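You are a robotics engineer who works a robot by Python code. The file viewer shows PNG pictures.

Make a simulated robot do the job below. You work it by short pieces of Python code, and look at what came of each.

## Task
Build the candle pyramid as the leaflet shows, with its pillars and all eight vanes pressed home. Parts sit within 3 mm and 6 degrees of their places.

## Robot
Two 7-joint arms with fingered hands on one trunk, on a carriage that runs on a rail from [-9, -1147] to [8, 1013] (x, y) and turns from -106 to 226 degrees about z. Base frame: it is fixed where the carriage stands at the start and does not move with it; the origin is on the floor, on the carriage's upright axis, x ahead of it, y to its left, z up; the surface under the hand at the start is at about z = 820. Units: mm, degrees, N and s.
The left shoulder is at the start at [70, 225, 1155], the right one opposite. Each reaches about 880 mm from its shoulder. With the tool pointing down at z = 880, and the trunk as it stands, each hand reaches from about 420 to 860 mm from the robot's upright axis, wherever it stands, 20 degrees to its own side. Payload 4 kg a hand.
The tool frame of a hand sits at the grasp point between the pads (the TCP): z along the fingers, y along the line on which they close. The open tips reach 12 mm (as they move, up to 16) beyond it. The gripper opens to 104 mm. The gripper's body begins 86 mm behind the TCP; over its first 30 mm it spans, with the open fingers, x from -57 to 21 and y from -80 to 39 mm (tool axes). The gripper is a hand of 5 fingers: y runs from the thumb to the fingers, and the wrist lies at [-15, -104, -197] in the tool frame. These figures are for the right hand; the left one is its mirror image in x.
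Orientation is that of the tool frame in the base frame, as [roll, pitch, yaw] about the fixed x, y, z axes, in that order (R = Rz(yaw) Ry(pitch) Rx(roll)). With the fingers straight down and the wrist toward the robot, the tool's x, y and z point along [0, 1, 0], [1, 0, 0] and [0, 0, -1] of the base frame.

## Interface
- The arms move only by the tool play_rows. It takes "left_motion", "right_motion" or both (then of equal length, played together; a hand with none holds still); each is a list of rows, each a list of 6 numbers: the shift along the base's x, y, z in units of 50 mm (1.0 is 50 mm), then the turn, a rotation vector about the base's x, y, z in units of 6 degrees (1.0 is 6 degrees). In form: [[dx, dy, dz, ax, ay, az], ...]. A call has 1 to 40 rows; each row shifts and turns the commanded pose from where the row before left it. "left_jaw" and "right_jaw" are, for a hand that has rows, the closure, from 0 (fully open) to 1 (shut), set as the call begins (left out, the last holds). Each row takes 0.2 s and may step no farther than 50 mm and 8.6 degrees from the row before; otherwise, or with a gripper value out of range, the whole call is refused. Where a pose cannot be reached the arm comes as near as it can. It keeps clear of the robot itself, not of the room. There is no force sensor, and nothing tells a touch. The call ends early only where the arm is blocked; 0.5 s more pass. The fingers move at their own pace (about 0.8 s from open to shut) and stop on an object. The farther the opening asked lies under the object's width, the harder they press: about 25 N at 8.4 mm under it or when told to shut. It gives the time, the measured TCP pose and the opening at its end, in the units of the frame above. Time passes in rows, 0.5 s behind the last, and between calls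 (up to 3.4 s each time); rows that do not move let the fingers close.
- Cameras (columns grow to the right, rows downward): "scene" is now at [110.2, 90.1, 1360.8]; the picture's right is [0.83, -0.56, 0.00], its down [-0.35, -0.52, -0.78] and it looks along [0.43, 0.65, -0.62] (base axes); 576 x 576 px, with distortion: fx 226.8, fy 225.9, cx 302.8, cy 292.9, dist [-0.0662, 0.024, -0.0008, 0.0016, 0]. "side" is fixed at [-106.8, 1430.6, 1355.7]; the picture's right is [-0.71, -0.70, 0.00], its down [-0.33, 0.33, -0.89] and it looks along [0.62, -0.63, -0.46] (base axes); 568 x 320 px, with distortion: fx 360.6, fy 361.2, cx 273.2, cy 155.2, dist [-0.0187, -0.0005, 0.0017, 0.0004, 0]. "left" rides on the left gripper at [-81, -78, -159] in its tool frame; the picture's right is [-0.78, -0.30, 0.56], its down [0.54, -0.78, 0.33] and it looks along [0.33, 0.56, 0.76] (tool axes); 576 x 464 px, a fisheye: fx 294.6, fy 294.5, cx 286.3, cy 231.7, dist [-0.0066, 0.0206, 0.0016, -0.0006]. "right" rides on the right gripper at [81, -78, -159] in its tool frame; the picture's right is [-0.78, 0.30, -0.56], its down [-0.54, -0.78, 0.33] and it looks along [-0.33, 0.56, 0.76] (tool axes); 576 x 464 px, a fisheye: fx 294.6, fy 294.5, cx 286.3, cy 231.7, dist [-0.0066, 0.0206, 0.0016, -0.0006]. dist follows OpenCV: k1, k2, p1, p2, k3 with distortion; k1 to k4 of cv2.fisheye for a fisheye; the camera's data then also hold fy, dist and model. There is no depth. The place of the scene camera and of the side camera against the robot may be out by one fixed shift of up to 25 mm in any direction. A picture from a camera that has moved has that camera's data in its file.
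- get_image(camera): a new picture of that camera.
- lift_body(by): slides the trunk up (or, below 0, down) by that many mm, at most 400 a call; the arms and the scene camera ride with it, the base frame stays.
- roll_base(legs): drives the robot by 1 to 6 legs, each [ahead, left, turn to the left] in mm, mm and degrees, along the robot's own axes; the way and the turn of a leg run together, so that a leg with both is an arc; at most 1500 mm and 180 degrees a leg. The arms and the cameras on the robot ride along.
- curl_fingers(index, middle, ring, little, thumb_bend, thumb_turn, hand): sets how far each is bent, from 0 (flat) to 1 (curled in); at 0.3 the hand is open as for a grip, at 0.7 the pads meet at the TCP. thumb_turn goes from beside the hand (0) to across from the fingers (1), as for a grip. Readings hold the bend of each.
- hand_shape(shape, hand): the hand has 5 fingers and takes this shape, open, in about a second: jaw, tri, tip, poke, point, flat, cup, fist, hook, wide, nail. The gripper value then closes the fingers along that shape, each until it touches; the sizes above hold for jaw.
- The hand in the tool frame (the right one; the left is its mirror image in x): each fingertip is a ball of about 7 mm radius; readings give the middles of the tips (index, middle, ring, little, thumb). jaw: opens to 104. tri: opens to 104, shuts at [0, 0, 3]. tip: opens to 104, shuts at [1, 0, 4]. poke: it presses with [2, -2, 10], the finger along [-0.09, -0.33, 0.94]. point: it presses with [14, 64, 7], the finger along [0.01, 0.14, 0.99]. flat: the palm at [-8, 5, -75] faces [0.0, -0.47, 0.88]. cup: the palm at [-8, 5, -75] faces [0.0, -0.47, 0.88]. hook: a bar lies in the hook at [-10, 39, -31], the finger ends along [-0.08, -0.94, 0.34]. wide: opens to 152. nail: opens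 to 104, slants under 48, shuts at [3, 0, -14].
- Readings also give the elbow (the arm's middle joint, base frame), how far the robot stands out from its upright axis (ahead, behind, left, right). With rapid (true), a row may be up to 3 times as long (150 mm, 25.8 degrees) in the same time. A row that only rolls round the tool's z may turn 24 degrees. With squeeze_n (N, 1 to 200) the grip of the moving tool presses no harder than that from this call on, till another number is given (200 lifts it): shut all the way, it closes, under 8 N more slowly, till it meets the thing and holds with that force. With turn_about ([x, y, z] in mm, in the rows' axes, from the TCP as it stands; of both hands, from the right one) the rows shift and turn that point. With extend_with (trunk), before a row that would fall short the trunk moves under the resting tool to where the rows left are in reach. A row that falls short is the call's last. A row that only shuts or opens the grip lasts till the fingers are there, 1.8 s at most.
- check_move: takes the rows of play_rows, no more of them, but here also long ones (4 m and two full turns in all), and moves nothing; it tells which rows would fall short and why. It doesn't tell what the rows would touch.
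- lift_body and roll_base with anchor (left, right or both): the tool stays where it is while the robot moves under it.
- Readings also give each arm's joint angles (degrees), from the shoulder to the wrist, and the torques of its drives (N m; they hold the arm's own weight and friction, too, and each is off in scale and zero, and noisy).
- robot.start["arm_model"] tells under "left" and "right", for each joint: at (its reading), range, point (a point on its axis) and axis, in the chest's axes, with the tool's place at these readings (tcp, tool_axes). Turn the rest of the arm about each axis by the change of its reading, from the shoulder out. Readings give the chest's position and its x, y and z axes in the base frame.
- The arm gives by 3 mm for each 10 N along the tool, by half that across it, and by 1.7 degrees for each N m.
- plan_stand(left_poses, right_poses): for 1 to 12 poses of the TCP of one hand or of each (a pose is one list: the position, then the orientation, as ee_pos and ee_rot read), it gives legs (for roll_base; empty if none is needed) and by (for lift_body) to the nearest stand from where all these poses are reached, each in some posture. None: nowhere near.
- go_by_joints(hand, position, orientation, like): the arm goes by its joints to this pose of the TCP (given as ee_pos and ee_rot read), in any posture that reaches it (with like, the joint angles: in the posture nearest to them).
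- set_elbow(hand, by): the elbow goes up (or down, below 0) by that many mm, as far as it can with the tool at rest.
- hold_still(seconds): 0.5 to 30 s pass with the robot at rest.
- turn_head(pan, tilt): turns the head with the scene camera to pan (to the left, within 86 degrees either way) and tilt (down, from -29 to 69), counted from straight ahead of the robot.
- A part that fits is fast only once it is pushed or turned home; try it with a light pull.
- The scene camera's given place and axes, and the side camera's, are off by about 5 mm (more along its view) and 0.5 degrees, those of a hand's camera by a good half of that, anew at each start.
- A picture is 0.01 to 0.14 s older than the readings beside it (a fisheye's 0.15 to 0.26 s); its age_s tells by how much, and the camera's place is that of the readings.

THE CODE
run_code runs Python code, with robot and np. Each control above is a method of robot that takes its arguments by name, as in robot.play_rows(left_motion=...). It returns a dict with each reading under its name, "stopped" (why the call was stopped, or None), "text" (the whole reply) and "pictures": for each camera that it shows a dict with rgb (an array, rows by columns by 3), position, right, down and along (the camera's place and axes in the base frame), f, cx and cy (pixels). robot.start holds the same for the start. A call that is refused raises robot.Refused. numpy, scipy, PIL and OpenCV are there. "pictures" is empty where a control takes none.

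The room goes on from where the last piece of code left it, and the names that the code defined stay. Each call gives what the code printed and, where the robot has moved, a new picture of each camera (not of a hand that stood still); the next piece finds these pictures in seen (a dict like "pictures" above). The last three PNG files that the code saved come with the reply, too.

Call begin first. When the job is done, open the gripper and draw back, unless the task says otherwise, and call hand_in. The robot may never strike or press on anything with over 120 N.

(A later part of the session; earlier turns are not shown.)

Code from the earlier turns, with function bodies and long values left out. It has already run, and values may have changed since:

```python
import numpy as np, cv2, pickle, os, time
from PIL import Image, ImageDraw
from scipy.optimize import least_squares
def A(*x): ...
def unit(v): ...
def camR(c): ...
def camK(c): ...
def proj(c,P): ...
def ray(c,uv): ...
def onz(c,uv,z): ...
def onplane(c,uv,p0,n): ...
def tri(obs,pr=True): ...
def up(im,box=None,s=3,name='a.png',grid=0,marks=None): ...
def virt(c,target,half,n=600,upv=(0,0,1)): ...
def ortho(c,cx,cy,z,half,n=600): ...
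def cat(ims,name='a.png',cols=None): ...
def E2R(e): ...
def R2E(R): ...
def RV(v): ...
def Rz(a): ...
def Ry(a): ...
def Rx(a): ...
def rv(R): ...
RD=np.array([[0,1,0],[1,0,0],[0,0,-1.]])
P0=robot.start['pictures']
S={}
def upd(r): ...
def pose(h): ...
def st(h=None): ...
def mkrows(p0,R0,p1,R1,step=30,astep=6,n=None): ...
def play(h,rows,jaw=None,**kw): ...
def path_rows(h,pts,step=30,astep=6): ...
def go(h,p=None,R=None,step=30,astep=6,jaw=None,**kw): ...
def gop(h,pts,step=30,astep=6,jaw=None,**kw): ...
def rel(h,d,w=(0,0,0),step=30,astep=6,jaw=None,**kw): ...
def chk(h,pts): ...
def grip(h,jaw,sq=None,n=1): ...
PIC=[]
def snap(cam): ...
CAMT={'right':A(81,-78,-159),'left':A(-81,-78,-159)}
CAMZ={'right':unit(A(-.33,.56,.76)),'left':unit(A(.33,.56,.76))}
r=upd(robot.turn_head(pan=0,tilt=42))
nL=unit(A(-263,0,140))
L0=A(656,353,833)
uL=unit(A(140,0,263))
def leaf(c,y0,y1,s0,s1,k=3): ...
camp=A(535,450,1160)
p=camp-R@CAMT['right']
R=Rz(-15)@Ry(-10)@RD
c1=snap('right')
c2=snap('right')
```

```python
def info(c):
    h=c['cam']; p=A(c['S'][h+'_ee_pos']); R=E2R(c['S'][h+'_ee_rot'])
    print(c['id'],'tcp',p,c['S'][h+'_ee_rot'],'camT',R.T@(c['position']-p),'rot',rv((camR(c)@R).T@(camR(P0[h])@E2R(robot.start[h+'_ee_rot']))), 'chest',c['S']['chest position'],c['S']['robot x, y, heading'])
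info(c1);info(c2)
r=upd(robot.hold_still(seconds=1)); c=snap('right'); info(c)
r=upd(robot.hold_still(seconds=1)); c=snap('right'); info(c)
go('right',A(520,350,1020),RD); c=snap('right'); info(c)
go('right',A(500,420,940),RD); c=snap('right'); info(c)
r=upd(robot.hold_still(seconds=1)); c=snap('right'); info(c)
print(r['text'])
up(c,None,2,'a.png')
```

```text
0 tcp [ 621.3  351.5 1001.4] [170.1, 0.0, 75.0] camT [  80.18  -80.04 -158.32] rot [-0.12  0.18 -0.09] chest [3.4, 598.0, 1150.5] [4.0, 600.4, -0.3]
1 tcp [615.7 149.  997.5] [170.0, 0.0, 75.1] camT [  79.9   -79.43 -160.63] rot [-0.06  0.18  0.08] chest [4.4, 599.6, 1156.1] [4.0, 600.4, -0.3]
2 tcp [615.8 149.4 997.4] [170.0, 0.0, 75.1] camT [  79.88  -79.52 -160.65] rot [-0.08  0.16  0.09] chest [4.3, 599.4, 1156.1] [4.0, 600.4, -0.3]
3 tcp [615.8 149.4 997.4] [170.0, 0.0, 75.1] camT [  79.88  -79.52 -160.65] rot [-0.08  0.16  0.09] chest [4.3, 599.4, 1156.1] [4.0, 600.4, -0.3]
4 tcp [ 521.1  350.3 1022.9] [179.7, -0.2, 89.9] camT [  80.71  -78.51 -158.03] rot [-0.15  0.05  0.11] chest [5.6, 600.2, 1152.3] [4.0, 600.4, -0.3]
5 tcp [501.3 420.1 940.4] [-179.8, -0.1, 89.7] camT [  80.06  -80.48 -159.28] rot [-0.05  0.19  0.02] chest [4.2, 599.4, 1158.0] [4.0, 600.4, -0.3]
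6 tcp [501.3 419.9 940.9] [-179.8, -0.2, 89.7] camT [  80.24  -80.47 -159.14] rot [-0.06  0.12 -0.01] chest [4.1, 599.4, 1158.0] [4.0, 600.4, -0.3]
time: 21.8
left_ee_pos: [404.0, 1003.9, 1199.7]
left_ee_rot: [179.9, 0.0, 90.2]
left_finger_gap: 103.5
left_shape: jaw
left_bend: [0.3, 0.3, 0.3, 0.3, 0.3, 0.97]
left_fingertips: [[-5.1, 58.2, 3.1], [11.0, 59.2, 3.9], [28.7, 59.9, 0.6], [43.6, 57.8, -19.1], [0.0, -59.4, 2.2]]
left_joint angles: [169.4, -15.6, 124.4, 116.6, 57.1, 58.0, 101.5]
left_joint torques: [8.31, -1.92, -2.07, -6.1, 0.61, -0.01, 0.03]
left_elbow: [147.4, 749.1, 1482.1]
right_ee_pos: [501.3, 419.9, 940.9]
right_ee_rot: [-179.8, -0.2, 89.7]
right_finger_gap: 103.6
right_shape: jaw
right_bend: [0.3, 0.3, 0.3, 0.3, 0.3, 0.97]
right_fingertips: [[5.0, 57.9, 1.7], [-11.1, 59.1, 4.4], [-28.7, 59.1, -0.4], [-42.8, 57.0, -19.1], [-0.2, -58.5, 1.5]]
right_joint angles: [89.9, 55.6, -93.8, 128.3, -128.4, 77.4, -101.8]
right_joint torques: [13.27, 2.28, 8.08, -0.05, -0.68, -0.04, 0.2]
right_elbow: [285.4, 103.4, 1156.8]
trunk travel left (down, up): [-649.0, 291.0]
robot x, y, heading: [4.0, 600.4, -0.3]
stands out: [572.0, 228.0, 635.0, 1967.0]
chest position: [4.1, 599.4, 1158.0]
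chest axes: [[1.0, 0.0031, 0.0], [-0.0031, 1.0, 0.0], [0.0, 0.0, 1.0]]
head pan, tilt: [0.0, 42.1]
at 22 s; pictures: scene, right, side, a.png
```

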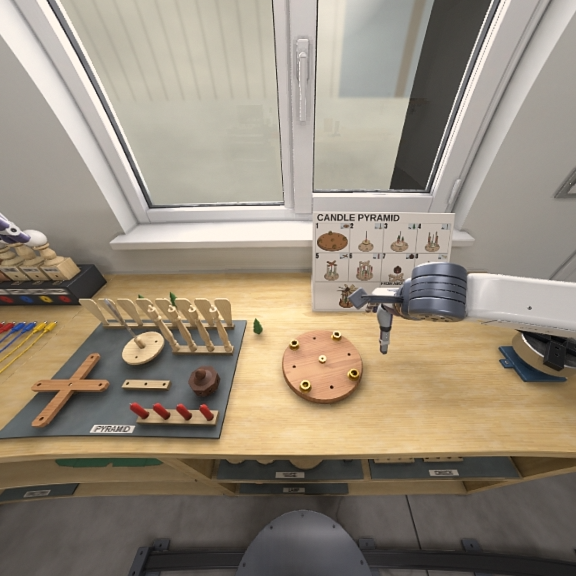

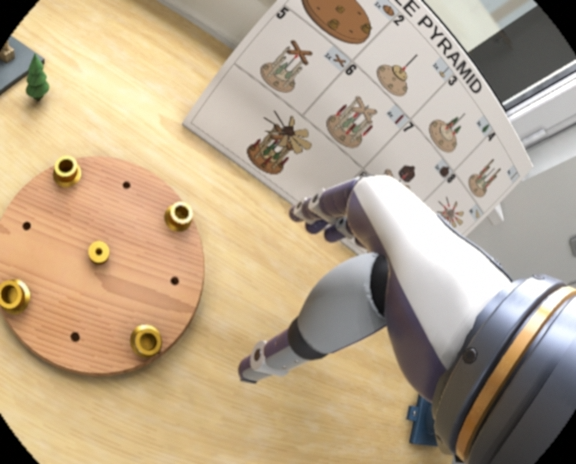

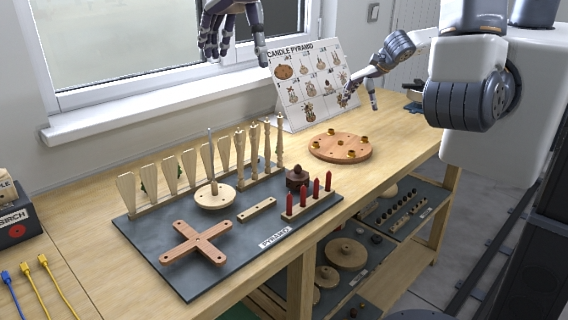

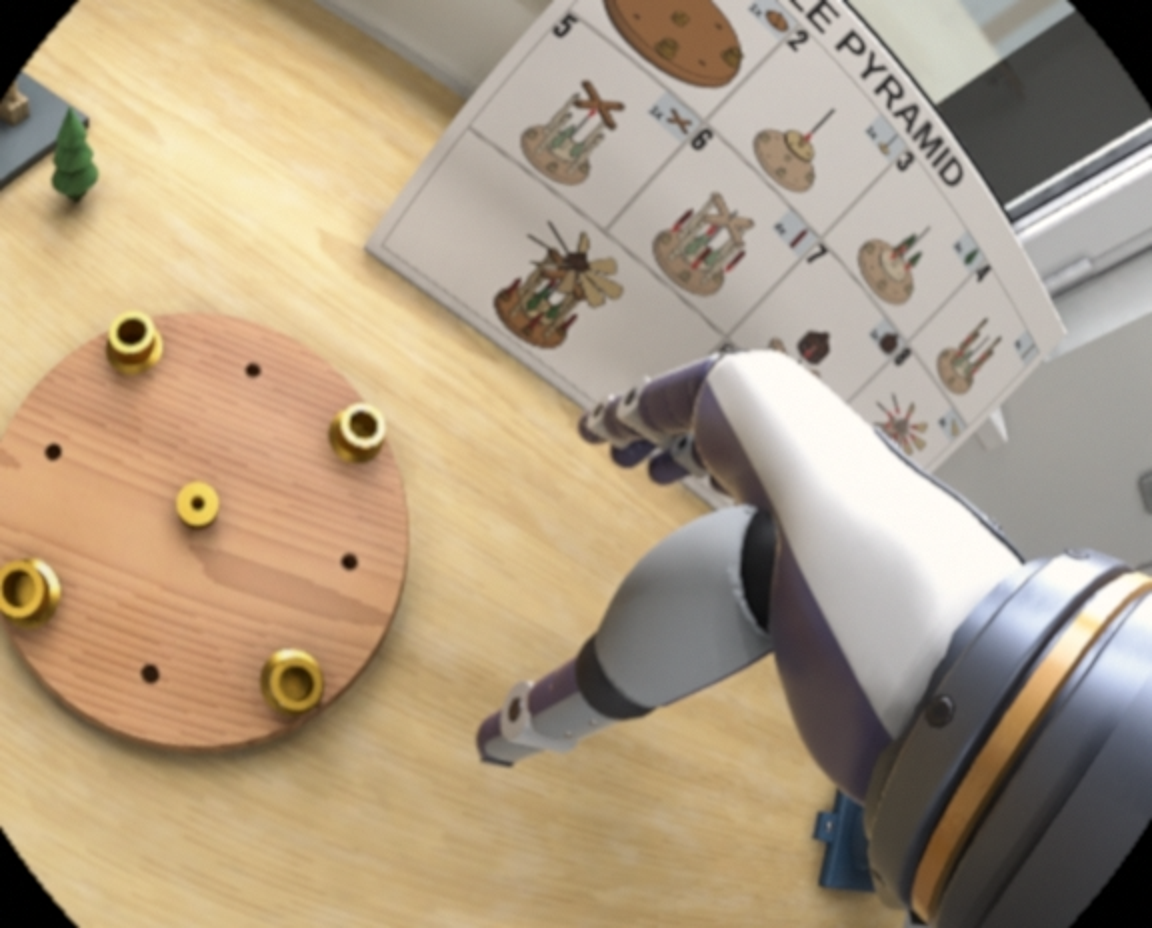

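```python
calR=[]
views=[((500,470,930),0,0,0),((480,530,930),30,0,0),((500,520,950),60,0,0),((540,520,950),60,-15,10),((480,450,1000),20,10,-15),
((450,400,930),30,-20,15),((480,480,1040),0,0,0),((520,450,930),-25,0,0),((480,560,920),10,15,-15),((470,500,910),20,-15,0),((430,440,930),45,-25,20)]
for p,yaw,pit,rol in views:
    R=Rz(yaw)@Ry(pit)@Rx(rol)@RD
    r=go('right',A(p),R,step=40,astep=8)
    upd(robot.hold_still(seconds=0.5))
    c=snap('right'); calR.append(c); info(c)
cat([c['rgb'] for c in calR],'a.png',4)
```

```text
7 tcp [500.  468.2 928.9] [-179.8, 0.4, 90.4] camT [  80.03  -78.19 -159.79] rot [-0.19  0.19  0.21] chest [4.1, 599.5, 1158.0] [4.0, 600.4, -0.3]
8 tcp [479.2 531.9 928.3] [179.9, 0.0, 120.1] camT [  81.89  -79.97 -160.54] rot [-0.14  0.12  0.12] chest [4.1, 599.5, 1158.0] [4.0, 600.4, -0.3]
9 tcp [499.7 519.3 951.6] [179.8, -0.1, 149.8] camT [  80.63  -79.07 -159.64] rot [-0.18  0.12  0.19] chest [4.5, 597.8, 1154.3] [4.0, 600.4, -0.3]
10 tcp [505.2 520.5 951.1] [178.4, -1.1, 150.2] camT [  82.37  -81.   -159.47] rot [-0.14  0.14  0.22] chest [4.6, 597.9, 1154.7] [4.0, 600.4, -0.3]
11 tcp [478.6 450.5 999.3] [-169.8, 14.8, 112.5] camT [  81.29  -79.65 -158.51] rot [-0.3   0.13  0.13] chest [4.6, 598.0, 1155.1] [4.0, 600.4, -0.3]
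12 tcp [449.6 398.5 930.2] [159.7, -13.9, 125.2] camT [  81.12  -79.65 -160.4 ] rot [-0.21  0.17  0.15] chest [4.6, 597.9, 1155.1] [4.0, 600.4, -0.3]
13 tcp [ 481.7  481.1 1040.1] [179.7, -0.1, 90.1] camT [  81.62  -79.23 -158.47] rot [-0.18 -0.03  0.31] chest [4.1, 599.4, 1154.0] [4.0, 600.4, -0.3]
14 tcp [518.2 447.6 929.5] [-179.7, -0.2, 64.8] camT [  81.36  -80.19 -158.4 ] rot [-0.2   0.11  0.26] chest [3.9, 599.1, 1154.0] [4.0, 600.4, -0.3]
15 tcp [479.6 560.6 919.4] [-164.8, 14.6, 104.0] camT [  80.66  -79.14 -159.82] rot [-0.16  0.09  0.08] chest [3.6, 598.6, 1152.0] [4.0, 600.4, -0.3]
16 tcp [470.2 501.5 909.9] [165.0, 0.0, 109.9] camT [  81.    -78.06 -161.2 ] rot [-0.13  0.16  0.17] chest [3.5, 598.4, 1152.0] [4.0, 600.4, -0.3]
17 tcp [437. 449. 927.] [156.2, -15.4, 138.3] camT [  82.9   -80.57 -160.22] rot [-0.21  0.14  0.12] chest [3.9, 598.3, 1153.7] [4.0, 600.4, -0.3]
at 43 s; pictures: scene, right, side
```

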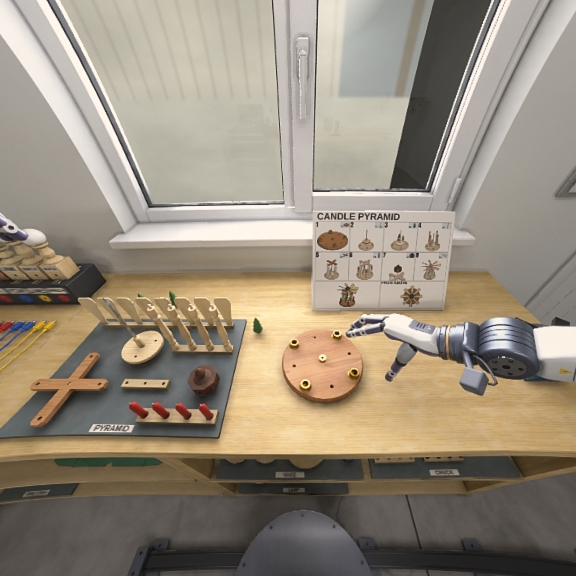

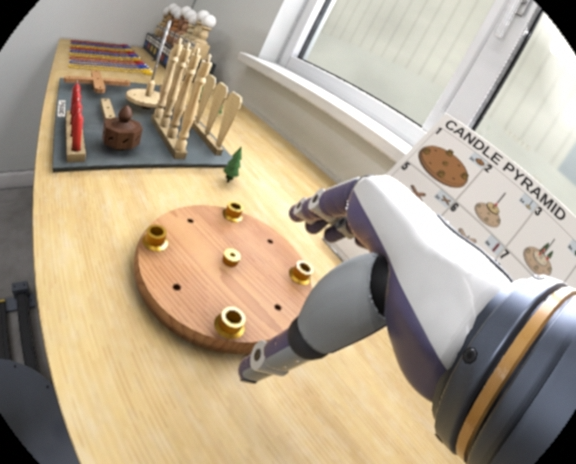

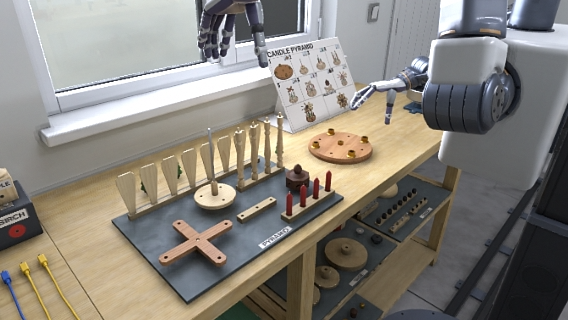

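```python
print(r['text'][:600]); print(r.keys())
def gray(c): 
    if 'g' not in c: c['g']=np.asarray(c['rgb']).astype(np.float32).mean(2)
    return c['g']
def blob(c,uv,rad=7,dark=True,iters=3):
    g=gray(c); uv=A(uv)
    for it in range(iters):
        x0,y0=int(round(uv[0])),int(round(uv[1]))
        if x0<rad or y0<rad or x0>=g.shape[1]-rad or y0>=g.shape[0]-rad: return None,0
        w=g[y0-rad:y0+rad+1,x0-rad:x0+rad+1]; 
        Y,X=np.mgrid[-rad:rad+1,-rad:rad+1]; m=np.hypot(X,Y)<=rad
        if not dark: w=255-w
        bg=np.median(w[m&(np.hypot(X,Y)>rad-1.5)]); lo=w[m].min()
        ww=np.clip((bg-w)/(bg-lo+1e-6)-0.3,0,0.4)*m
        if ww.sum()<=0: return None,0
        uv=A(x0+(ww*X).sum()/ww.sum(),y0+(ww*Y).sum()/ww.sum())
    return uv,(bg-lo)/bg
c=PIC[6]
H0=[onz(c,uv,848) for uv in [(126.5,185),(174.5,280.5),(75,336.5),(26.5,225.5)]]+[onz(c,(98.7,251.3),858)]
obs=[]
for c in calR+[PIC[6],PIC[4]]:
    for j,P in enumerate(H0):
        u0=proj(c,P); u,q=blob(c,u0,8 if j<4 else 6)
        if u is not None and q>0.5: obs.append((c,j,u))
        print(c['id'],j,u0,u,round(float(q),2))
cat([up(c,None,0.7,None,marks=[u for cc,j,u in obs if cc is c]) for c in calR],'a.png',3)
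```

```text
time: 42.1
left_ee_pos: [403.9, 1004.3, 1199.5]
left_ee_rot: [179.9, 0.0, 90.2]
left_finger_gap: 103.5
left_shape: jaw
left_bend: [0.3, 0.3, 0.3, 0.3, 0.3, 0.97]
left_fingertips: [[-5.1, 58.2, 3.1], [11.0, 59.2, 3.9], [28.7, 59.9, 0.6], [43.6, 57.8, -19.1], [0.0, -59.4, 2.2]]
left_joint angles: [169.5, -15.8, 124.2, 116.1, 56.7, 58.5, 102.0]
left_joint torques: [7.54, -1.6, -1.89, -6.66, 0.61, 0.04, 0.05]
left_elbow: [146.2, 747.3, 1480.2]
right_ee_pos: [437.3, 449.1, 927.3]
right_ee_rot: [156.1, -15.4, 138.3]
right_finger_gap: 103.6
right_shape: jaw
right_bend: [0.3, 0.3, 0.3, 0.3, 0.3, 0.97]
dict_keys(['stopped', 'text', 'time', 'left_ee_pos', 'left_ee_rot', 'left_finger_gap', 'left_shape', 'left_bend', 'left_fingertips', 'left_joint angles', 'left_joint torques', 'left_elbow', 'right_ee_pos', 'right_ee_rot', 'right_finger_gap', 'right_shape', 'right_bend', 'right_fingertips', 'right_joint angles', 'right_joint torques', 'right_elbow', 'right hand out of reach, approached as far as the arm can', "right joints allow a turn about the tool's z of", 'trunk travel left (down, up)', 'robot x, y, heading', 'stands out', 'chest position', 'chest axes', 'head pan, tilt', 'pictures'])
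7 0 [170.08 207.74] [170.32 205.04] 0.85
7 1 [223.74 305.76] [223.69 302.9 ] 0.86
7 2 [126.49 367.33] [126.55 363.92] 0.8
7 3 [ 66.34 251.95] [ 67.14 249.05] 0.9
7 4 [148.39 279.82] [148.6  276.72] 0.86
8 0 [268.98 245.32] [266.19 243.92] 0.88
8 1 [278.72 344.54] [285.94 337.57] 0.26
8 2 [174.49 353.09] [171.31 351.75] 0.86
8 3 [171.48 235.25] [168.64 234.14] 0.87
8 4 [230.63 292.22] [226.36 289.98] 0.71
9 0 [259.22 266.98] [258.31 266.95] 0.89
9 1 [221.68 353.36] [220.82 354.11] 0.89
9 2 [126.11 299.82] [124.82 300.07] 0.85
9 3 [179.74 213.4 ] [178.59 213.43] 0.91
9 4 [201.45 280.49] [200.5  282.08] 0.68
10 0 [257.6  270.32] [255.92 270.27] 0.89
10 1 [220.08 357.18] [218.28 357.84] 0.86
10 2 [123.35 302.91] [121.38 303.13] 0.82
10 3 [177.3  216.88] [175.37 217.05] 0.89
10 4 [199.12 283.57] [197.92 285.44] 0.68
11 0 [186.72 156.31] [184.86 153.5 ] 0.88
11 1 [188.02 246.26] [185.93 243.69] 0.86
11 2 [ 96.07 250.97] [ 93.76 247.97] 0.82
11 3 [ 97.68 147.8 ] [ 95.84 145.05] 0.87
11 4 [145.43 197.77] [143.23 194.75] 0.83
12 0 [214.18 199.77] [213.19 201.71] 0.72
12 1 [224.73 261.6 ] [224.29 264.9 ] 0.92
12 2 [126.94 253.16] [125.59 256.76] 0.93
12 3 [135.44 188.13] [133.92 190.41] 0.82
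12 4 [177.49 215.78] [176.04 219.35] 0.69
13 0 [166.45 239.06] [164.05 237.42] 0.84
13 1 [205.62 308.33] [203.44 307.04] 0.91
13 2 [138.43 350.68] [135.78 349.36] 0.84
13 3 [ 95.4  273.09] [ 93.1  271.71] 0.87
13 4 [152.9  291.13] [150.31 289.67] 0.83
14 0 [111.24 255.89] [109.13 253.53] 0.83
14 1 [207.67 327.79] [205.29 325.53] 0.93
14 2 [150.41 430.13] [147.72 427.81] 0.74
14 3 [ 38.24 357.6 ] [ 36.43 355.09] 0.83
14 4 [126.83 344.72] [124.28 342.03] 0.89
15 0 [276.37 222.63] [273.35 218.74] 0.91
15 1 [289.9  318.36] [293.86 324.05] 0.66
15 2 [203.33 357.33] [199.88 352.81] 0.85
15 3 [176.62 244.92] [173.55 239.91] 0.9
15 4 [246.55 290.12] [243.15 285.28] 0.73
16 0 [235.67 226.41] [232.5  226.05] 0.87
16 1 [271.4  322.18] [268.29 322.53] 0.9
16 2 [165.71 347.65] [161.66 347.86] 0.8
16 3 [137.3  224.17] [133.84 224.17] 0.92
16 4 [210.72 271.77] [207.04 271.7 ] 0.83
17 0 [272.08 238.79] [269.73 240.98] 0.76
17 1 [279.79 303.04] [277.42 306.96] 0.91
17 2 [180.18 282.96] [176.31 286.75] 0.92
17 3 [193.24 217.99] [189.93 220.38] 0.81
17 4 [235.22 251.26] [232.18 254.33] 0.67
6 0 [126.5 185. ] [126.04 184.69] 0.87
6 1 [174.5 280.5] [174.27 280.51] 0.91
6 2 [ 75.  336.5] [ 74.67 336.5 ] 0.84
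6 3 [ 26.5 225.5] [ 26.2  225.55] 0.89
6 4 [ 98.7 251.3] [ 98.39 251.24] 0.87
4 0 [ 63.24 200.76] [ 63.77 199.94] 0.86
4 1 [ 95.95 278.84] [ 96.96 278.42] 0.85
4 2 [ 17.69 320.  ] [ 18.12 319.78] 0.82
4 3 [-13.75 233.97] None 0.0
4 4 [ 36.96 254.39] [ 37.63 253.92] 0.79
at 43 s; pictures: a.png
```

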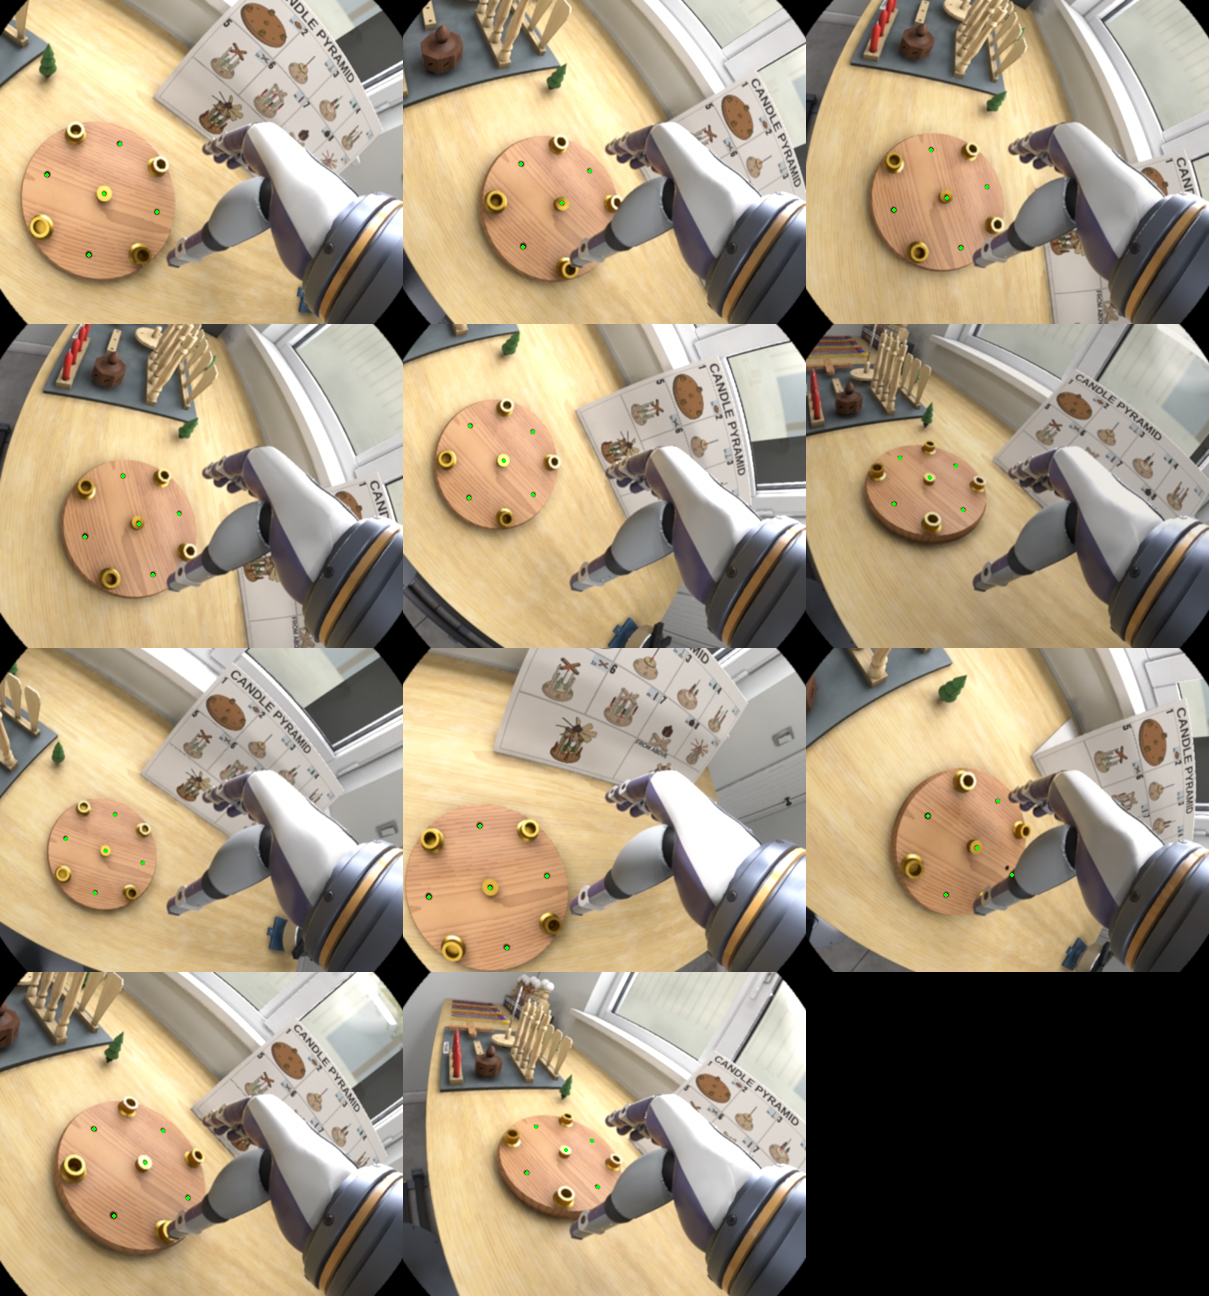

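```python
obs=[o for o in obs if not (o[0]['id']==15 and o[1]==1)]
def adj(c,x):
    d=dict(c); Rc=camR(c)  # rows = cam axes
    d['position']=c['position']+Rc.T@x[:3]
    Rn=RV(x[3:6])@Rc
    d['right'],d['down'],d['along']=Rn
    return d
CAMR={h:camR(P0[h])@E2R(robot.start[h+'_ee_rot']) for h in('left','right')}
def fromtcp(c):
    h=c['cam']; p=A(c['S'][h+'_ee_pos']); R=E2R(c['S'][h+'_ee_rot'])
    d=dict(c); d['position']=p+R@CAMT[h]; d['right'],d['down'],d['along']=CAMR[h]@R.T
    return d
for nm,fn in(('cam',lambda c:c),('tcp',fromtcp)):
    def res(x):
        return np.concatenate([proj(adj(fn(c),x[:6]),x[6+3*j:9+3*j])-u for c,j,u in obs])
    s=least_squares(res,np.r_[np.zeros(6),np.ravel(H0)])
    print(nm,s.x[:6],'rms',np.sqrt(np.mean(s.fun**2))); print(s.x[6:].reshape(-1,3))
    e=s.fun.reshape(-1,2)
    for i in sorted(set(o[0]['id'] for o in obs)):
        ee=np.array([e[k] for k,o in enumerate(obs) if o[0]['id']==i]); print('  ',i,ee.mean(0),ee.std(0))
```

```text
cam [-2.71  0.19 -0.1   0.22 -0.75 -0.02] rms 0.738970016743552
[[548.74 557.6  841.35]
 [495.16 471.23 840.39]
 [408.59 525.24 840.14]
 [462.43 611.55 840.78]
 [478.91 541.36 849.94]]
   4 [-0.72 -0.14] [0.16 0.22]
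   6 [-0.03 -0.86] [0.16 0.06]
   7 [-1.62  1.25] [0.15 0.14]
   8 [0.79 0.06] [0.46 0.44]
   9 [-0.36 -0.57] [0.15 0.51]
   10 [ 0.45 -0.46] [0.28 0.58]
   11 [0.08 1.25] [0.15 0.19]
   12 [-0.27  0.03] [0.16 0.2 ]
   13 [ 0.26 -0.18] [0.19 0.15]
   14 [ 0.61 -0.9 ] [0.16 0.16]
   15 [-0.65 -0.23] [0.29 0.08]
   16 [0.25 0.76] [0.27 0.25]
   17 [ 1.06 -0.1 ] [0.33 0.24]
tcp [-4.57  1.09 -0.36  0.05 -0.84  0.02] rms 0.5769144703518304
[[548.78 558.54 839.65]
 [495.49 472.   839.1 ]
 [408.64 525.6  838.9 ]
 [462.2  612.07 838.8 ]
 [478.89 542.01 848.35]]
   4 [ 0.17 -0.63] [0.12 0.04]
   6 [-0.42  0.93] [0.23 0.22]
   7 [-0.23  0.32] [0.12 0.11]
   8 [0.1  0.09] [0.47 0.41]
   9 [ 0.6  -0.75] [0.24 0.59]
   10 [-1.13  0.39] [0.29 0.57]
   11 [0.17 0.36] [0.13 0.1 ]
   12 [0.01 0.03] [0.22 0.19]
   13 [ 0.35 -0.03] [0.15 0.1 ]
   14 [-0.52 -0.19] [0.2 0.1]
   15 [-0.1 -0.7] [0.25 0.15]
   16 [ 1.19 -0.34] [0.24 0.18]
   17 [-0.2   0.28] [0.18 0.23]
at 43 s; pictures: none, as the robot has not moved
```

```python
lib3=r'''
AM=robot.start['arm_model']
def chest():
    return A(S['chest position']),np.array(S['chest axes'],float).T
def fk(h,q,ch=None,links=False):
    m=AM[h]; R=np.eye(3); t=np.zeros(3); pts=[]; axs=[]
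    for i in range(7):
        a=unit(m['axis'][i]); p=A(m['point'][i])
        pts.append(R@p+t); axs.append(R@a)
        Ri=RV(a*(q[i]-m['at'][i])); t=R@(p-Ri@p)+t; R=R@Ri
    P=R@A(m['tcp'])+t; T=R@np.array(m['tool_axes'],float).T
    cp,cR=ch or chest()
    if links: return cR@P+cp,cR@T,np.array(pts)@cR.T+cp,np.array(axs)@cR.T
    return cR@P+cp,cR@T
def ik(h,p,R,q0,ch=None,elbow_z=None,w=0.02,margin=3):
    rg=np.array(AM[h]['range']); lo=rg[:,0]+margin; hi=rg[:,1]-margin
    q0=np.clip(A(q0),lo+.01,hi-.01)
    def f(q):
        P,T,pts,_=fk(h,q,ch,True)
        r=[P-p,3*rv(T@R.T),w*(q-q0)]
        if elbow_z is not None: r.append([0.05*(pts[3][2]-elbow_z)])
        return np.concatenate(r)
    s=least_squares(f,q0,bounds=(lo,hi),max_nfev=60)
    P,T,pts,_=fk(h,s.x,ch,True)
    return s.x,np.linalg.norm(P-p),np.linalg.norm(rv(T@R.T)),pts
def iks(h,p,R,ch=None,n=12,pr=True):
    rg=np.array(AM[h]['range']); rs=np.random.RandomState(0); out=[]
    sg=1 if h=='left' else -1
    seeds=[A(S[h+'_joint angles'])]+[A(a,b,sg*c,100,sg*d,e,sg*f) for a,b,c in[(30,20,20),(60,50,60),(100,50,90)] for d,e,f in[(120,70,100),(-60,-70,-80),(0,40,0),(120,40,-60)]]
    for q0 in seeds:
        q,e,a,pts=ik(h,p,R,q0,ch)
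        if e<1 and a<0.5:
            mg=np.minimum(q-rg[:,0],rg[:,1]-q).min()
            if not any(np.abs(q-o[0]).max()<15 for o in out): out.append((q,mg,pts))
    out.sort(key=lambda o:-o[1])
    if pr:
        for q,mg,pts in out: print(np.round(q),'margin %.0f'%mg,'elbow',np.round(pts[3]),'wrist',np.round(pts[5]))
    return out
_upd=upd
KNOWN=set(robot.start.keys())|{'taken'}
def upd(r):
    _upd(r)
    for k in r:
        if k not in KNOWN and 'allow a turn' not in k: print('NOTE:',k,':',r[k])
    return r
def gj(h,p,R,like=None):
    kw={} if like is None else dict(like=[float(x) for x in like])
    return upd(robot.go_by_joints(hand=h,position=[float(x) for x in p],orientation=[float(x) for x in R2E(R)],**kw))
def hold(t=0.5): return upd(robot.hold_still(seconds=t))
'''
open('lib3.py','w').write(lib3); exec(lib3)
for c in calR:
    ch=(A(c['S']['chest position']),np.array(c['S']['chest axes']).T)
    P,T=fk('right',c['S']['right_joint angles'],ch)
    print(P-A(c['S']['right_ee_pos']),rv(T@E2R(c['S']['right_ee_rot']).T),c['S']['right_joint angles'])
print(fk('left',S['left_joint angles'])[0],S['left_ee_pos'])
o=iks('left',A(480,1000,1130),RD)
```

```text
[-0.53  0.73  0.68] [ 0.1   0.02 -0.04] [88.2, 46.5, -94.1, 126.7, -130.9, 81.5, -95.9]
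[-0.67  1.59  2.  ] [ 0.1  -0.01  0.01] [88.3, 44.0, -94.2, 126.1, -125.9, 65.2, -119.5]
[ 0.59 -0.87 -0.01] [ 0.07 -0.03 -0.02] [93.8, 48.2, -95.7, 115.1, -94.5, 49.4, -170.6]
[-0.81 -1.72 -0.28] [ 0.05 -0.05  0.01] [99.3, 48.0, -103.2, 114.1, -90.3, 43.2, -172.8]
[-0.37 -1.45 -0.27] [-0.07 -0.12  0.06] [115.8, 43.0, -108.6, 125.1, -105.9, 76.7, -121.7]
[-0.13 -1.4   0.21] [ 0.    0.05 -0.09] [96.8, 84.5, -115.3, 132.7, -118.2, 18.5, -145.4]
[-0.15  0.17  0.32] [-0.09 -0.12 -0.12] [116.1, 43.9, -101.8, 128.1, -108.8, 80.0, -93.1]
[-0.23  1.34 -0.5 ] [-0.04 -0.02  0.  ] [103.2, 38.6, -110.2, 121.1, -122.4, 86.6, -68.3]
[-0.4   0.58  0.35] [-0.    0.02  0.02] [103.9, 19.0, -108.0, 110.6, -107.1, 81.9, -102.8]
[-0.31 -0.46  0.54] [0.03 0.02 0.03] [96.2, 49.0, -114.9, 137.6, -157.7, 64.1, -88.7]
[-0.84 -0.34  0.12] [ 0.1  -0.01  0.09] [121.8, 71.1, -147.2, 130.5, -105.4, 1.3, -157.2]
[ 402.84 1002.28 1199.5 ] [403.9, 1004.0, 1199.6]
[  0. 107.  19. 113.  96. -68.  30.] margin 31 elbow [  90. 1146. 1262.] wrist [ 376. 1015. 1327.]
[-44.  98.  72. 113.  88. -82.  30.] margin 22 elbow [ 120. 1158. 1195.] wrist [ 375. 1016. 1327.]
[158. -11. 132. 113.  69.  48.  98.] margin 12 elbow [ 210.  775. 1462.] wrist [ 376. 1015. 1327.]
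[144. -20. 117. 113.  82.  65.  92.] margin 3 elbow [ 270.  725. 1413.] wrist [ 376. 1015. 1327.]
[144. -20. 117. 113. -98. -65. -88.] margin 3 elbow [ 270.  725. 1413.] wrist [ 376. 1015. 1327.]
at 43 s; pictures: none, as the robot has not moved
```

```python
go('right',A(450,400,1000),Rz(20)@RD,step=40,astep=8)
upd(robot.lift_body(by=150)); st()
o=iks('left',A(480,1000,1150),RD)
o=iks('left',A(480,900,950),RD)
o=iks('left',A(480,540,950),Rz(-30)@RD)
o=iks('left',A(480,1000,1330),RD)
```

```text
left [403.2, 1002.5, 1350.1] [179.9, 0.0, 90.2] gap 103.5 q [169.4, -15.8, 124.2, 116.2, 56.9, 58.4, 101.9] elb [147.7, 749.3, 1628.7]
right [453.0, 398.5, 1149.5] [179.8, -0.2, 110.0] gap 103.6 q [124.0, 66.7, -118.3, 135.5, -108.4, 58.6, -124.8] elb [210.8, 70.3, 1382.4]
[  3.  92.   3. 121.  75. -63.  35.] margin 23 elbow [  93. 1164. 1319.] wrist [ 376. 1015. 1347.]
[142.  -8. 134. 121.  99.  46.  69.] margin 13 elbow [ 293.  794. 1564.] wrist [ 376. 1015. 1347.]
[-11. 144. -18. 121. 106.  -8.  35.] margin 3 elbow [ 143. 1029. 1568.] wrist [ 376. 1015. 1347.]
[152.   4. 144. 121.  93.  31.  66.] margin 3 elbow [ 248.  857. 1596.] wrist [ 376. 1015. 1347.]
[  25.   40.   17.  121.   46. -112.    9.] margin 3 elbow [ 200. 1048. 1081.] wrist [ 376. 1015. 1347.]
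[125. -20. 117. 121. 107.  68.  75.] margin 3 elbow [ 348.  725. 1482.] wrist [ 376. 1015. 1347.]
[ 125.  -20.  117.  121.  -73.  -68. -105.] margin 3 elbow [ 348.  725. 1482.] wrist [ 376. 1015. 1347.]
[  1.  34.  -3. 123.  25. -81.  19.] margin 21 elbow [  97. 1011. 1021.] wrist [ 376.  915. 1147.]
[ 15. -20.  33. 123.  -3. -93. -38.] margin 3 elbow [173. 718. 996.] wrist [ 376.  915. 1147.]
[  7. -20. -25. 108. -11. -86. -10.] margin 3 elbow [133. 700. 993.] wrist [ 397.  605. 1147.]
[ -1. 111.  26. 108. 102. -72.  27.] margin 36 elbow [  95. 1138. 1434.] wrist [ 376. 1015. 1527.]
[160. -13. 129. 108.  63.  55. 105.] margin 10 elbow [ 200.  762. 1615.] wrist [ 376. 1015. 1527.]
[  69.   64.  -18.  108.   74. -112.   26.] margin 3 elbow [ 223. 1128. 1269.] wrist [ 376. 1015. 1527.]
[ 149.  -20.  116.  108. -106.  -67.  -80.] margin 3 elbow [ 249.  725. 1580.] wrist [ 376. 1015. 1527.]
at 47 s; pictures: scene, right, left, side
```

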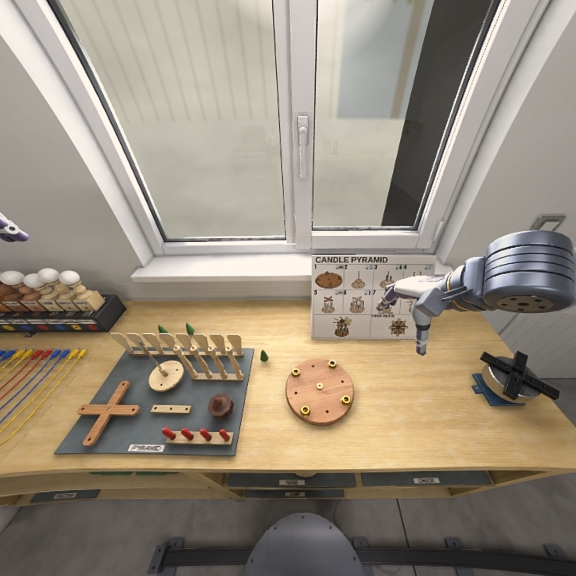

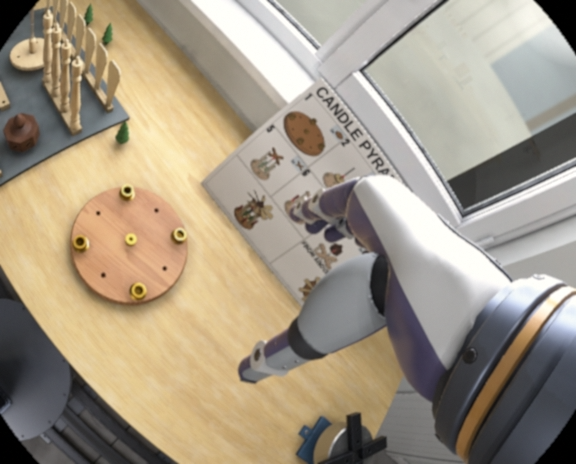

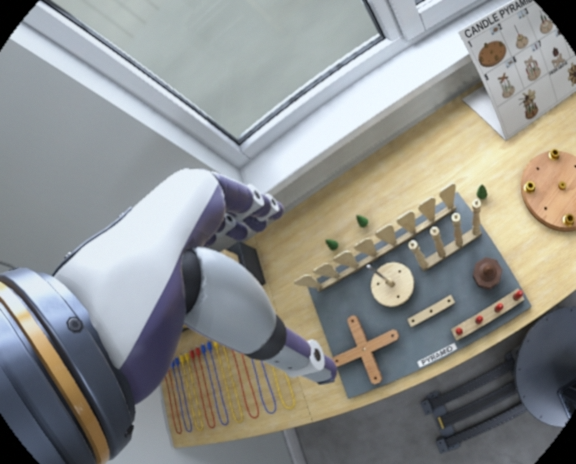

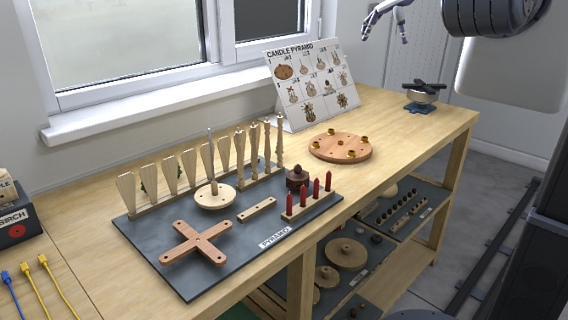

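```python
q,e,a,pts=ik('left',A(480,1000,1200),RD,[5,80,5,120,70,-65,30]); print(q,e,a,pts[3])
gj('left',A(480,1000,1200),RD,q); st('left')
q,e,a,pts=ik('right',A(480,250,1200),RD,[5,80,-5,120,-70,-65,-30]); print(q,e,a,pts[3])
gj('right',A(480,250,1200),RD,q); st('right')
```

```text
[  0.22  97.63  12.24 119.35  83.04 -65.38  33.95] 0.006746597729582899 0.0030129885956876996 [  93.17 1160.37 1354.03]
Traceback (most recent call last):
  File "code14", line 3, in <module>
    gj('left',A(480,1000,1200),RD,q); st('left')
    ~~^^^^^^^^^^^^^^^^^^^^^^^^^^^^^^
Refused: it found no way there; nothing moved
at 47 s; pictures: scene, side
```

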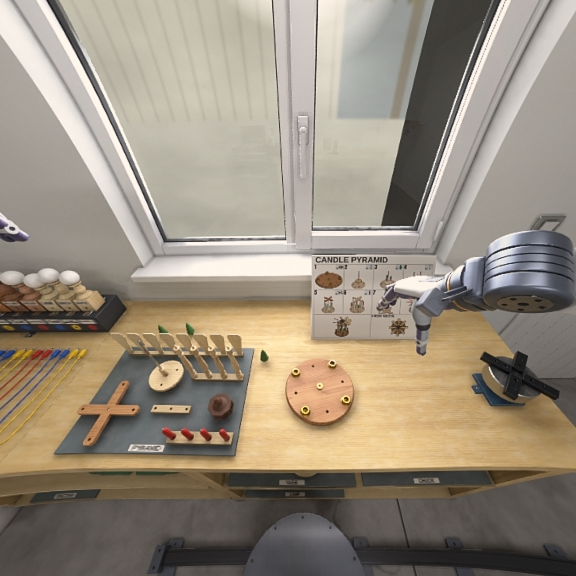

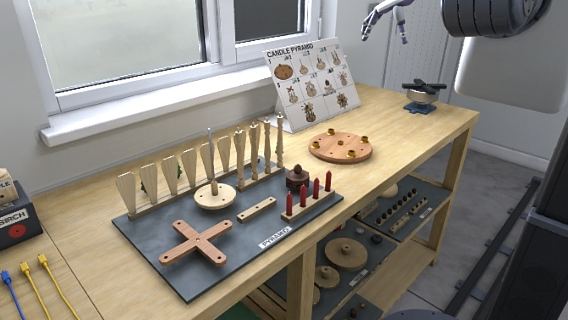

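```python
q0=A(S['left_joint angles']); 
q1,e,a,pts=ik('left',A(480,1000,1350),RD,[0,110,25,108,100,-70,27]); print(q1)
for t in np.linspace(0,1,9):
    P,T,pts,_=fk('left',q0+t*(q1-q0),None,True); print(np.round(q0+t*(q1-q0)),np.round(P),np.round(pts[3]),np.round(pts[5]),np.round(R2E(T)))
# self-motion family
q=q0.copy(); p,R=pose('left')
for k in range(16):
    qq=q.copy(); qq[1]+=12
    q,e,a,pts=ik('left',A(480,1000,1350),RD,qq); print(np.round(q),round(e,1),np.round(pts[3]))
```

```text
[ -0.94 113.5   26.96 105.62 104.87 -72.68  25.99]
[169. -16. 124. 116.  57.  58. 102.] [ 405. 1003. 1350.] [ 147.  748. 1628.] [ 300. 1017. 1547.] [180.  -0.  90.]
[148.   0. 112. 115.  63.  42.  92.] [ 338. 1161. 1214.] [ 261.  845. 1589.] [ 293. 1121. 1430.] [-167.  -10.  108.]
[127.  17. 100. 114.  69.  26.  83.] [ 136. 1279. 1147.] [ 333.  940. 1494.] [ 212. 1193. 1339.] [-145.  -34.  118.]
[106.  33.  88. 112.  75.   9.  73.] [ -98. 1311. 1248.] [ 339. 1025. 1379.] [  94. 1225. 1324.] [-97. -61.  95.]
[ 84.  49.  76. 111.  81.  -7.  64.] [-191. 1250. 1495.] [ 282. 1093. 1288.] [   5. 1216. 1393.] [-11. -49.  34.]
[ 63.  65.  63. 110.  87. -24.  54.] [ -55. 1136. 1722.] [ 191. 1140. 1255.] [  -2. 1176. 1508.] [ 30. -13.  28.]
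[ 42.  81.  51. 108.  93. -40.  45.] [ 220. 1032. 1758.] [ 107. 1162. 1285.] [  86. 1119. 1602.] [73. 16. 47.]
[ 20.  97.  39. 107.  99. -56.  35.] [ 439.  984. 1587.] [  69. 1159. 1362.] [ 232. 1061. 1621.] [128.  19.  77.]
[ -1. 114.  27. 106. 105. -73.  26.] [ 480. 1000. 1350.] [  94. 1132. 1448.] [ 376. 1015. 1547.] [180.  -0.  90.]
[162. -13. 130. 106.  59.  56. 109.] 0.0 [ 190.  764. 1619.]
[164. -12. 131. 106.  57.  55. 110.] 0.0 [ 183.  770. 1623.]
[165. -11. 133. 106.  55.  53. 112.] 0.0 [ 176.  777. 1626.]
[166.  -9. 135. 106.  53.  52. 113.] 0.0 [ 170.  783. 1629.]
[167.  -8. 136. 106.  51.  51. 114.] 0.0 [ 165.  788. 1631.]
[167.  -8. 136. 106.  51.  51. 114.] 0.0 [ 165.  788. 1631.]
[167.  -8. 136. 106.  51.  51. 114.] 0.0 [ 165.  788. 1631.]
[167.  -8. 136. 106.  51.  51. 114.] 0.0 [ 165.  788. 1631.]
[167.  -8. 136. 106.  51.  51. 114.] 0.0 [ 165.  788. 1631.]
[167.  -8. 136. 106.  51.  51. 114.] 0.0 [ 165.  788. 1631.]
[167.  -8. 136. 106.  51.  51. 114.] 0.0 [ 165.  788. 1631.]
[167.  -8. 136. 106.  51.  51. 114.] 0.0 [ 165.  788. 1631.]
[167.  -8. 136. 106.  51.  51. 114.] 0.0 [ 165.  788. 1631.]
[167.  -8. 136. 106.  51.  51. 114.] 0.0 [ 165.  788. 1631.]
[167.  -8. 136. 106.  51.  51. 114.] 0.0 [ 165.  788. 1631.]
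[167.  -8. 136. 106.  51.  51. 114.] 0.0 [ 165.  788. 1631.]
at 47 s; pictures: none, as the robot has not moved
```

```python
def planpath(h,q0,q1,pn,N=10,wp=0.15,init=None):
    rg=np.array(AM[h]['range']); lo=np.tile(rg[:,0]+4,N-1); hi=np.tile(rg[:,1]-4,N-1)
    Q=np.array([q0+(q1-q0)*t for t in np.linspace(0,1,N+1)[1:-1]]) if init is None else init
    def f(x):
        Q=np.vstack([q0,x.reshape(-1,7),q1]); r=[np.diff(Q,axis=0).ravel()]
        for q in Q[1:-1]: r.append(wp*(fk(h,q)[0]-pn))
        return np.concatenate(r)
    s=least_squares(f,np.clip(Q.ravel(),lo+.1,hi-.1),bounds=(lo,hi),max_nfev=25)
    Q=np.vstack([q0,s.x.reshape(-1,7),q1])
    for q in Q:
        P,T,pts,_=fk(h,q,None,True); print(np.round(q),np.round(P),'elb',np.round(pts[3]),'wr',np.round(pts[5]),np.round(T[:,2],1))
    return Q
q0=A(S['left_joint angles'])
q1,e,a,pts=ik('left',A(500,850,1250),RD,[15,80,20,115,70,-70,30]); print(q1,e)
QL=planpath('left',q0,q1,A(480,830,1330),10,0.08)
q0=A(S['right_joint angles'])
q1,e,a,pts=ik('right',A(480,300,1200),RD,[15,80,-20,115,-70,-70,-30]); print(q1,e)
QR=planpath('right',q0,q1,A(450,350,1250),8,0.08)
```

```text
[  66.62   49.32  -30.86  122.39   62.25 -112.     47.89] 0.012376915458849287
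[169. -16. 124. 116.  57.  58. 102.] [ 405. 1003. 1350.] elb [ 147.  748. 1628.] wr [ 300. 1017. 1547.] [ 0.  0. -1.]
[148. -19. 121. 110.  61.  43.  97.] [ 455. 1080. 1290.] elb [ 258.  730. 1576.] wr [ 391. 1009. 1493.] [-0.2  0.4 -0.9]
[125. -19. 110. 104.  63.  23.  91.] [ 454. 1203. 1279.] elb [ 348.  732. 1486.] wr [ 441. 1032. 1422.] [-0.4  0.8 -0.5]
[ 99. -19.  91. 101.  63.  -3.  84.] [ 457. 1271. 1377.] elb [ 399.  733. 1357.] wr [ 462. 1047. 1364.] [-0.4  0.9  0.3]
[ 76. -19.  69. 102.  63. -29.  77.] [ 531. 1174. 1488.] elb [ 395.  732. 1232.] wr [ 472. 1027. 1329.] [-0.1  0.4  0.9]
[ 60. -13.  50. 105.  64. -51.  71.] [ 579. 1014. 1519.] elb [ 370.  762. 1147.] wr [ 465. 1010. 1327.] [ 0.1 -0.3  0.9]
[ 52.  -0.  33. 109.  65. -68.  65.] [ 580.  882. 1497.] elb [ 352.  833. 1107.] wr [ 445. 1001. 1364.] [ 0.2 -0.8  0.5]
[ 51.  14.  17. 113.  65. -82.  60.] [ 564.  800. 1442.] elb [ 341.  913. 1113.] wr [ 425.  974. 1416.] [ 0.2 -1.  -0.1]
[ 55.  28.   2. 117.  64. -94.  56.] [ 544.  775. 1379.] elb [ 332.  983. 1149.] wr [ 406.  933. 1456.] [ 0.2 -0.8 -0.6]
[  61.   39.  -14.  120.   63. -103.   52.] [ 526.  795. 1317.] elb [ 317. 1036. 1193.] wr [ 394.  893. 1469.] [ 0.2 -0.4 -0.9]
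[  67.   49.  -31.  122.   62. -112.   48.] [ 500.  850. 1250.] elb [ 291. 1076. 1229.] wr [ 396.  865. 1447.] [ 0. -0. -1.]
[  43.83   50.47  -10.3   128.04   56.53 -112.     37.62] 0.018282632620573742
[ 124.   67. -118.  136. -108.   59. -125.] [ 453.  401. 1151.] elb [ 207.   69. 1381.] wr [ 359.  349. 1348.] [ 0.  0. -1.]
[ 111.   76. -108.  131.  -88.   38. -104.] [ 451.  460. 1196.] elb [ 174.   49. 1336.] wr [ 375.  299. 1331.] [-0.1  0.7 -0.6]
[ 97.  81. -99. 131. -66.  16. -84.] [ 474.  469. 1259.] elb [ 150.   42. 1310.] wr [ 372.  273. 1295.] [0.  1.  0.1]
[ 82.  81. -89. 133. -44.  -5. -63.] [ 512.  442. 1301.] elb [ 149.   41. 1295.] wr [ 360.  281. 1268.] [0.4 0.7 0.6]
[ 70.  77. -77. 137. -22. -27. -43.] [ 547.  404. 1308.] elb [ 167.   47. 1277.] wr [ 348.  311. 1267.] [0.8 0.1 0.6]
[ 62.  71. -63. 139.  -1. -48. -22.] [ 564.  370. 1289.] elb [ 193.   58. 1252.] wr [ 342.  340. 1289.] [ 0.9 -0.3  0.2]
[ 55.  64. -46. 139.  19. -70.  -2.] [ 558.  342. 1259.] elb [ 218.   75. 1223.] wr [ 346.  351. 1327.] [ 0.8 -0.5 -0.4]
[ 50.  57. -28. 135.  38. -91.  18.] [ 531.  320. 1228.] elb [ 237.   95. 1192.] wr [ 358.  334. 1369.] [ 0.4 -0.4 -0.8]
[  44.   50.  -10.  128.   57. -112.   38.] [ 480.  300. 1200.] elb [ 243.  115. 1160.] wr [ 375.  285. 1397.] [ 0. -0. -1.]
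at 47 s; pictures: none, as the robot has not moved
```

```python
src=open('lib3.py').read().replace("sg=1 if h=='left' else -1","sg=1").replace("for a,b,c in[(30,20,20),(60,50,60),(100,50,90)] for d,e,f in[(120,70,100),(-60,-70,-80),(0,40,0),(120,40,-60)]","for a,b,c in[(20,30,0),(10,70,0),(60,50,-50),(100,50,-90)] for d,e,f in[(70,-65,30),(-110,65,-130),(0,-40,0),(120,40,-60)]")
src=src.replace("s=least_squares(f,q0,bounds=(lo,hi),max_nfev=60)","""q=q0.copy()
    for it in range(80):
        P,T,pts,axs=fk(h,q,ch,True)
        e=np.r_[p-P,200*np.radians(rv(R@T.T))]
        J=np.vstack([np.cross(axs,P-pts).T,200*axs.T])
        if np.linalg.norm(e)<0.02: break
        if np.linalg.norm(e)>60: e*=60/np.linalg.norm(e)
        W=np.ones(7)
        for k in range(3):
            Jw=J*W; dq=W*np.degrees(Jw.T@np.linalg.solve(Jw@Jw.T+25*np.eye(6),e))
            bad=((q+dq<lo)|(q+dq>hi))&(W>0)
            if not bad.any(): break
            W[bad]=0
        q=np.clip(q+dq,lo,hi)
    class s: x=q""")
src=src.replace("_upd=upd\n","").replace("    _upd(r)\n","    for k,v in r.items():\n        if k not in('pictures','text'): S[k]=v\n    if r.get('stopped'): print('STOPPED:',r['stopped'])\n")
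open('lib3.py','w').write(src); exec(src)
q0=A(S['left_joint angles'])
q1,e,a,pts=ik('left',A(520,950,1200),RD,[15,80,0,115,70,-65,30]); print(q1,e)
QL=planpath('left',q0,q1,A(480,950,1300),10,0.08)
q0=A(S['right_joint angles'])
q1,e,a,pts=ik('right',A(480,280,1150),RD,[15,80,0,115,70,-65,30]); print(q1,e)
QR=planpath('right',q0,q1,A(430,300,1200),8,0.08)
```

```text
[ 60.68  71.24 -38.02 116.79  68.88 -86.4   37.06] 0.0028971485185451617
[169. -16. 124. 116.  57.  58. 102.] [ 405. 1003. 1350.] elb [ 147.  748. 1628.] wr [ 300. 1017. 1547.] [ 0.  0. -1.]
[148. -19. 119. 110.  61.  47.  96.] [ 445. 1079. 1293.] elb [ 259.  730. 1575.] wr [ 385. 1015. 1498.] [-0.2  0.3 -0.9]
[125. -19. 108. 104.  63.  32.  90.] [ 448. 1182. 1264.] elb [ 346.  732. 1488.] wr [ 438. 1034. 1432.] [-0.4  0.7 -0.6]
[101. -19.  93. 100.  64.  14.  83.] [ 448. 1261. 1309.] elb [ 397.  733. 1368.] wr [ 466. 1046. 1366.] [-0.5  0.9  0. ]
[ 78. -19.  74. 100.  65.  -6.  75.] [ 502. 1240. 1394.] elb [ 397.  732. 1241.] wr [ 481. 1034. 1310.] [-0.2  0.7  0.7]
[ 59. -11.  56. 101.  66. -25.  68.] [ 557. 1153. 1461.] elb [ 368.  776. 1139.] wr [ 468. 1042. 1288.] [0.2 0.1 1. ]
[ 47.   5.  38. 104.  66. -42.  61.] [ 593. 1030. 1486.] elb [ 331.  868. 1085.] wr [ 448. 1055. 1317.] [ 0.4 -0.5  0.7]
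[ 43.  25.  20. 107.  67. -57.  54.] [ 608.  917. 1451.] elb [ 298.  973. 1095.] wr [ 436. 1039. 1376.] [ 0.5 -0.9  0.1]
[ 47.  43.   2. 110.  68. -69.  48.] [ 599.  869. 1377.] elb [ 267. 1059. 1150.] wr [ 426. 1003. 1423.] [ 0.4 -0.7 -0.5]
[ 54.  59. -18. 113.  68. -79.  42.] [ 572.  889. 1294.] elb [ 231. 1113. 1214.] wr [ 418.  973. 1433.] [ 0.3 -0.4 -0.9]
[ 61.  71. -38. 117.  69. -86.  37.] [ 520.  950. 1200.] elb [ 187. 1142. 1259.] wr [ 416.  965. 1397.] [-0.  0. -1.]
[ 36.57  68.71 -19.51 128.89  61.06 -88.95  42.96] 0.00013332716317035183
[ 124.   67. -118.  136. -108.   59. -125.] [ 453.  401. 1151.] elb [ 207.   69. 1381.] wr [ 359.  349. 1348.] [ 0.  0. -1.]
[ 110.   79. -110.  131.  -88.   42. -104.] [ 447.  430. 1164.] elb [ 157.   44. 1327.] wr [ 374.  280. 1314.] [-0.2  0.7 -0.7]
[  95.   87. -102.  130.  -66.   24.  -82.] [ 468.  422. 1205.] elb [ 114.   35. 1304.] wr [ 361.  237. 1272.] [ 0.1  1.  -0. ]
[ 80.  90. -93. 132. -44.   5. -61.] [ 503.  387. 1234.] elb [  96.   34. 1300.] wr [ 342.  232. 1246.] [0.6 0.7 0.4]
[ 68.  89. -82. 135. -22. -13. -40.] [ 532.  348. 1236.] elb [ 102.   34. 1298.] wr [ 331.  252. 1242.] [0.9 0.2 0.4]
[ 58.  85. -68. 138.   0. -32. -19.] [ 546.  317. 1217.] elb [ 120.   37. 1287.] wr [ 329.  278. 1257.] [ 1.  -0.3  0. ]
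[ 50.  80. -52. 138.  21. -51.   2.] [ 541.  296. 1191.] elb [ 141.   42. 1267.] wr [ 338.  294. 1285.] [ 0.8 -0.5 -0.5]
[ 44.  75. -36. 135.  42. -70.  22.] [ 519.  284. 1168.] elb [ 159.   50. 1242.] wr [ 355.  292. 1319.] [ 0.4 -0.3 -0.8]
[ 37.  69. -20. 129.  61. -89.  43.] [ 480.  280. 1150.] elb [ 170.   60. 1212.] wr [ 375.  265. 1347.] [ 0.  0. -1.]
at 47 s; pictures: none, as the robot has not moved
```

```python
def runq(h,Q):
    for q in Q:
        P,T=fk(h,q)
        try: gj(h,P,T,q)
        except robot.Refused as e: print('refused',np.round(q),e); return False
        print(np.round(q),S[h+'_joint angles'])
    return True
runq('left',QL[1:]); st('left')
```

```text
[148. -19. 119. 110.  61.  47.  96.] [167.4, -1.6, 142.8, 109.4, 13.6, 29.8, 132.1]
refused [125. -19. 108. 104.  63.  32.  90.] it found no way there; nothing moved
left [445.3, 1078.9, 1293.4] [-167.9, -20.8, 90.4] gap 103.5 q [167.4, -1.6, 142.8, 109.4, 13.6, 29.8, 132.1] elb [164.9, 829.4, 1633.2]
at 48 s; pictures: scene, left, side
```

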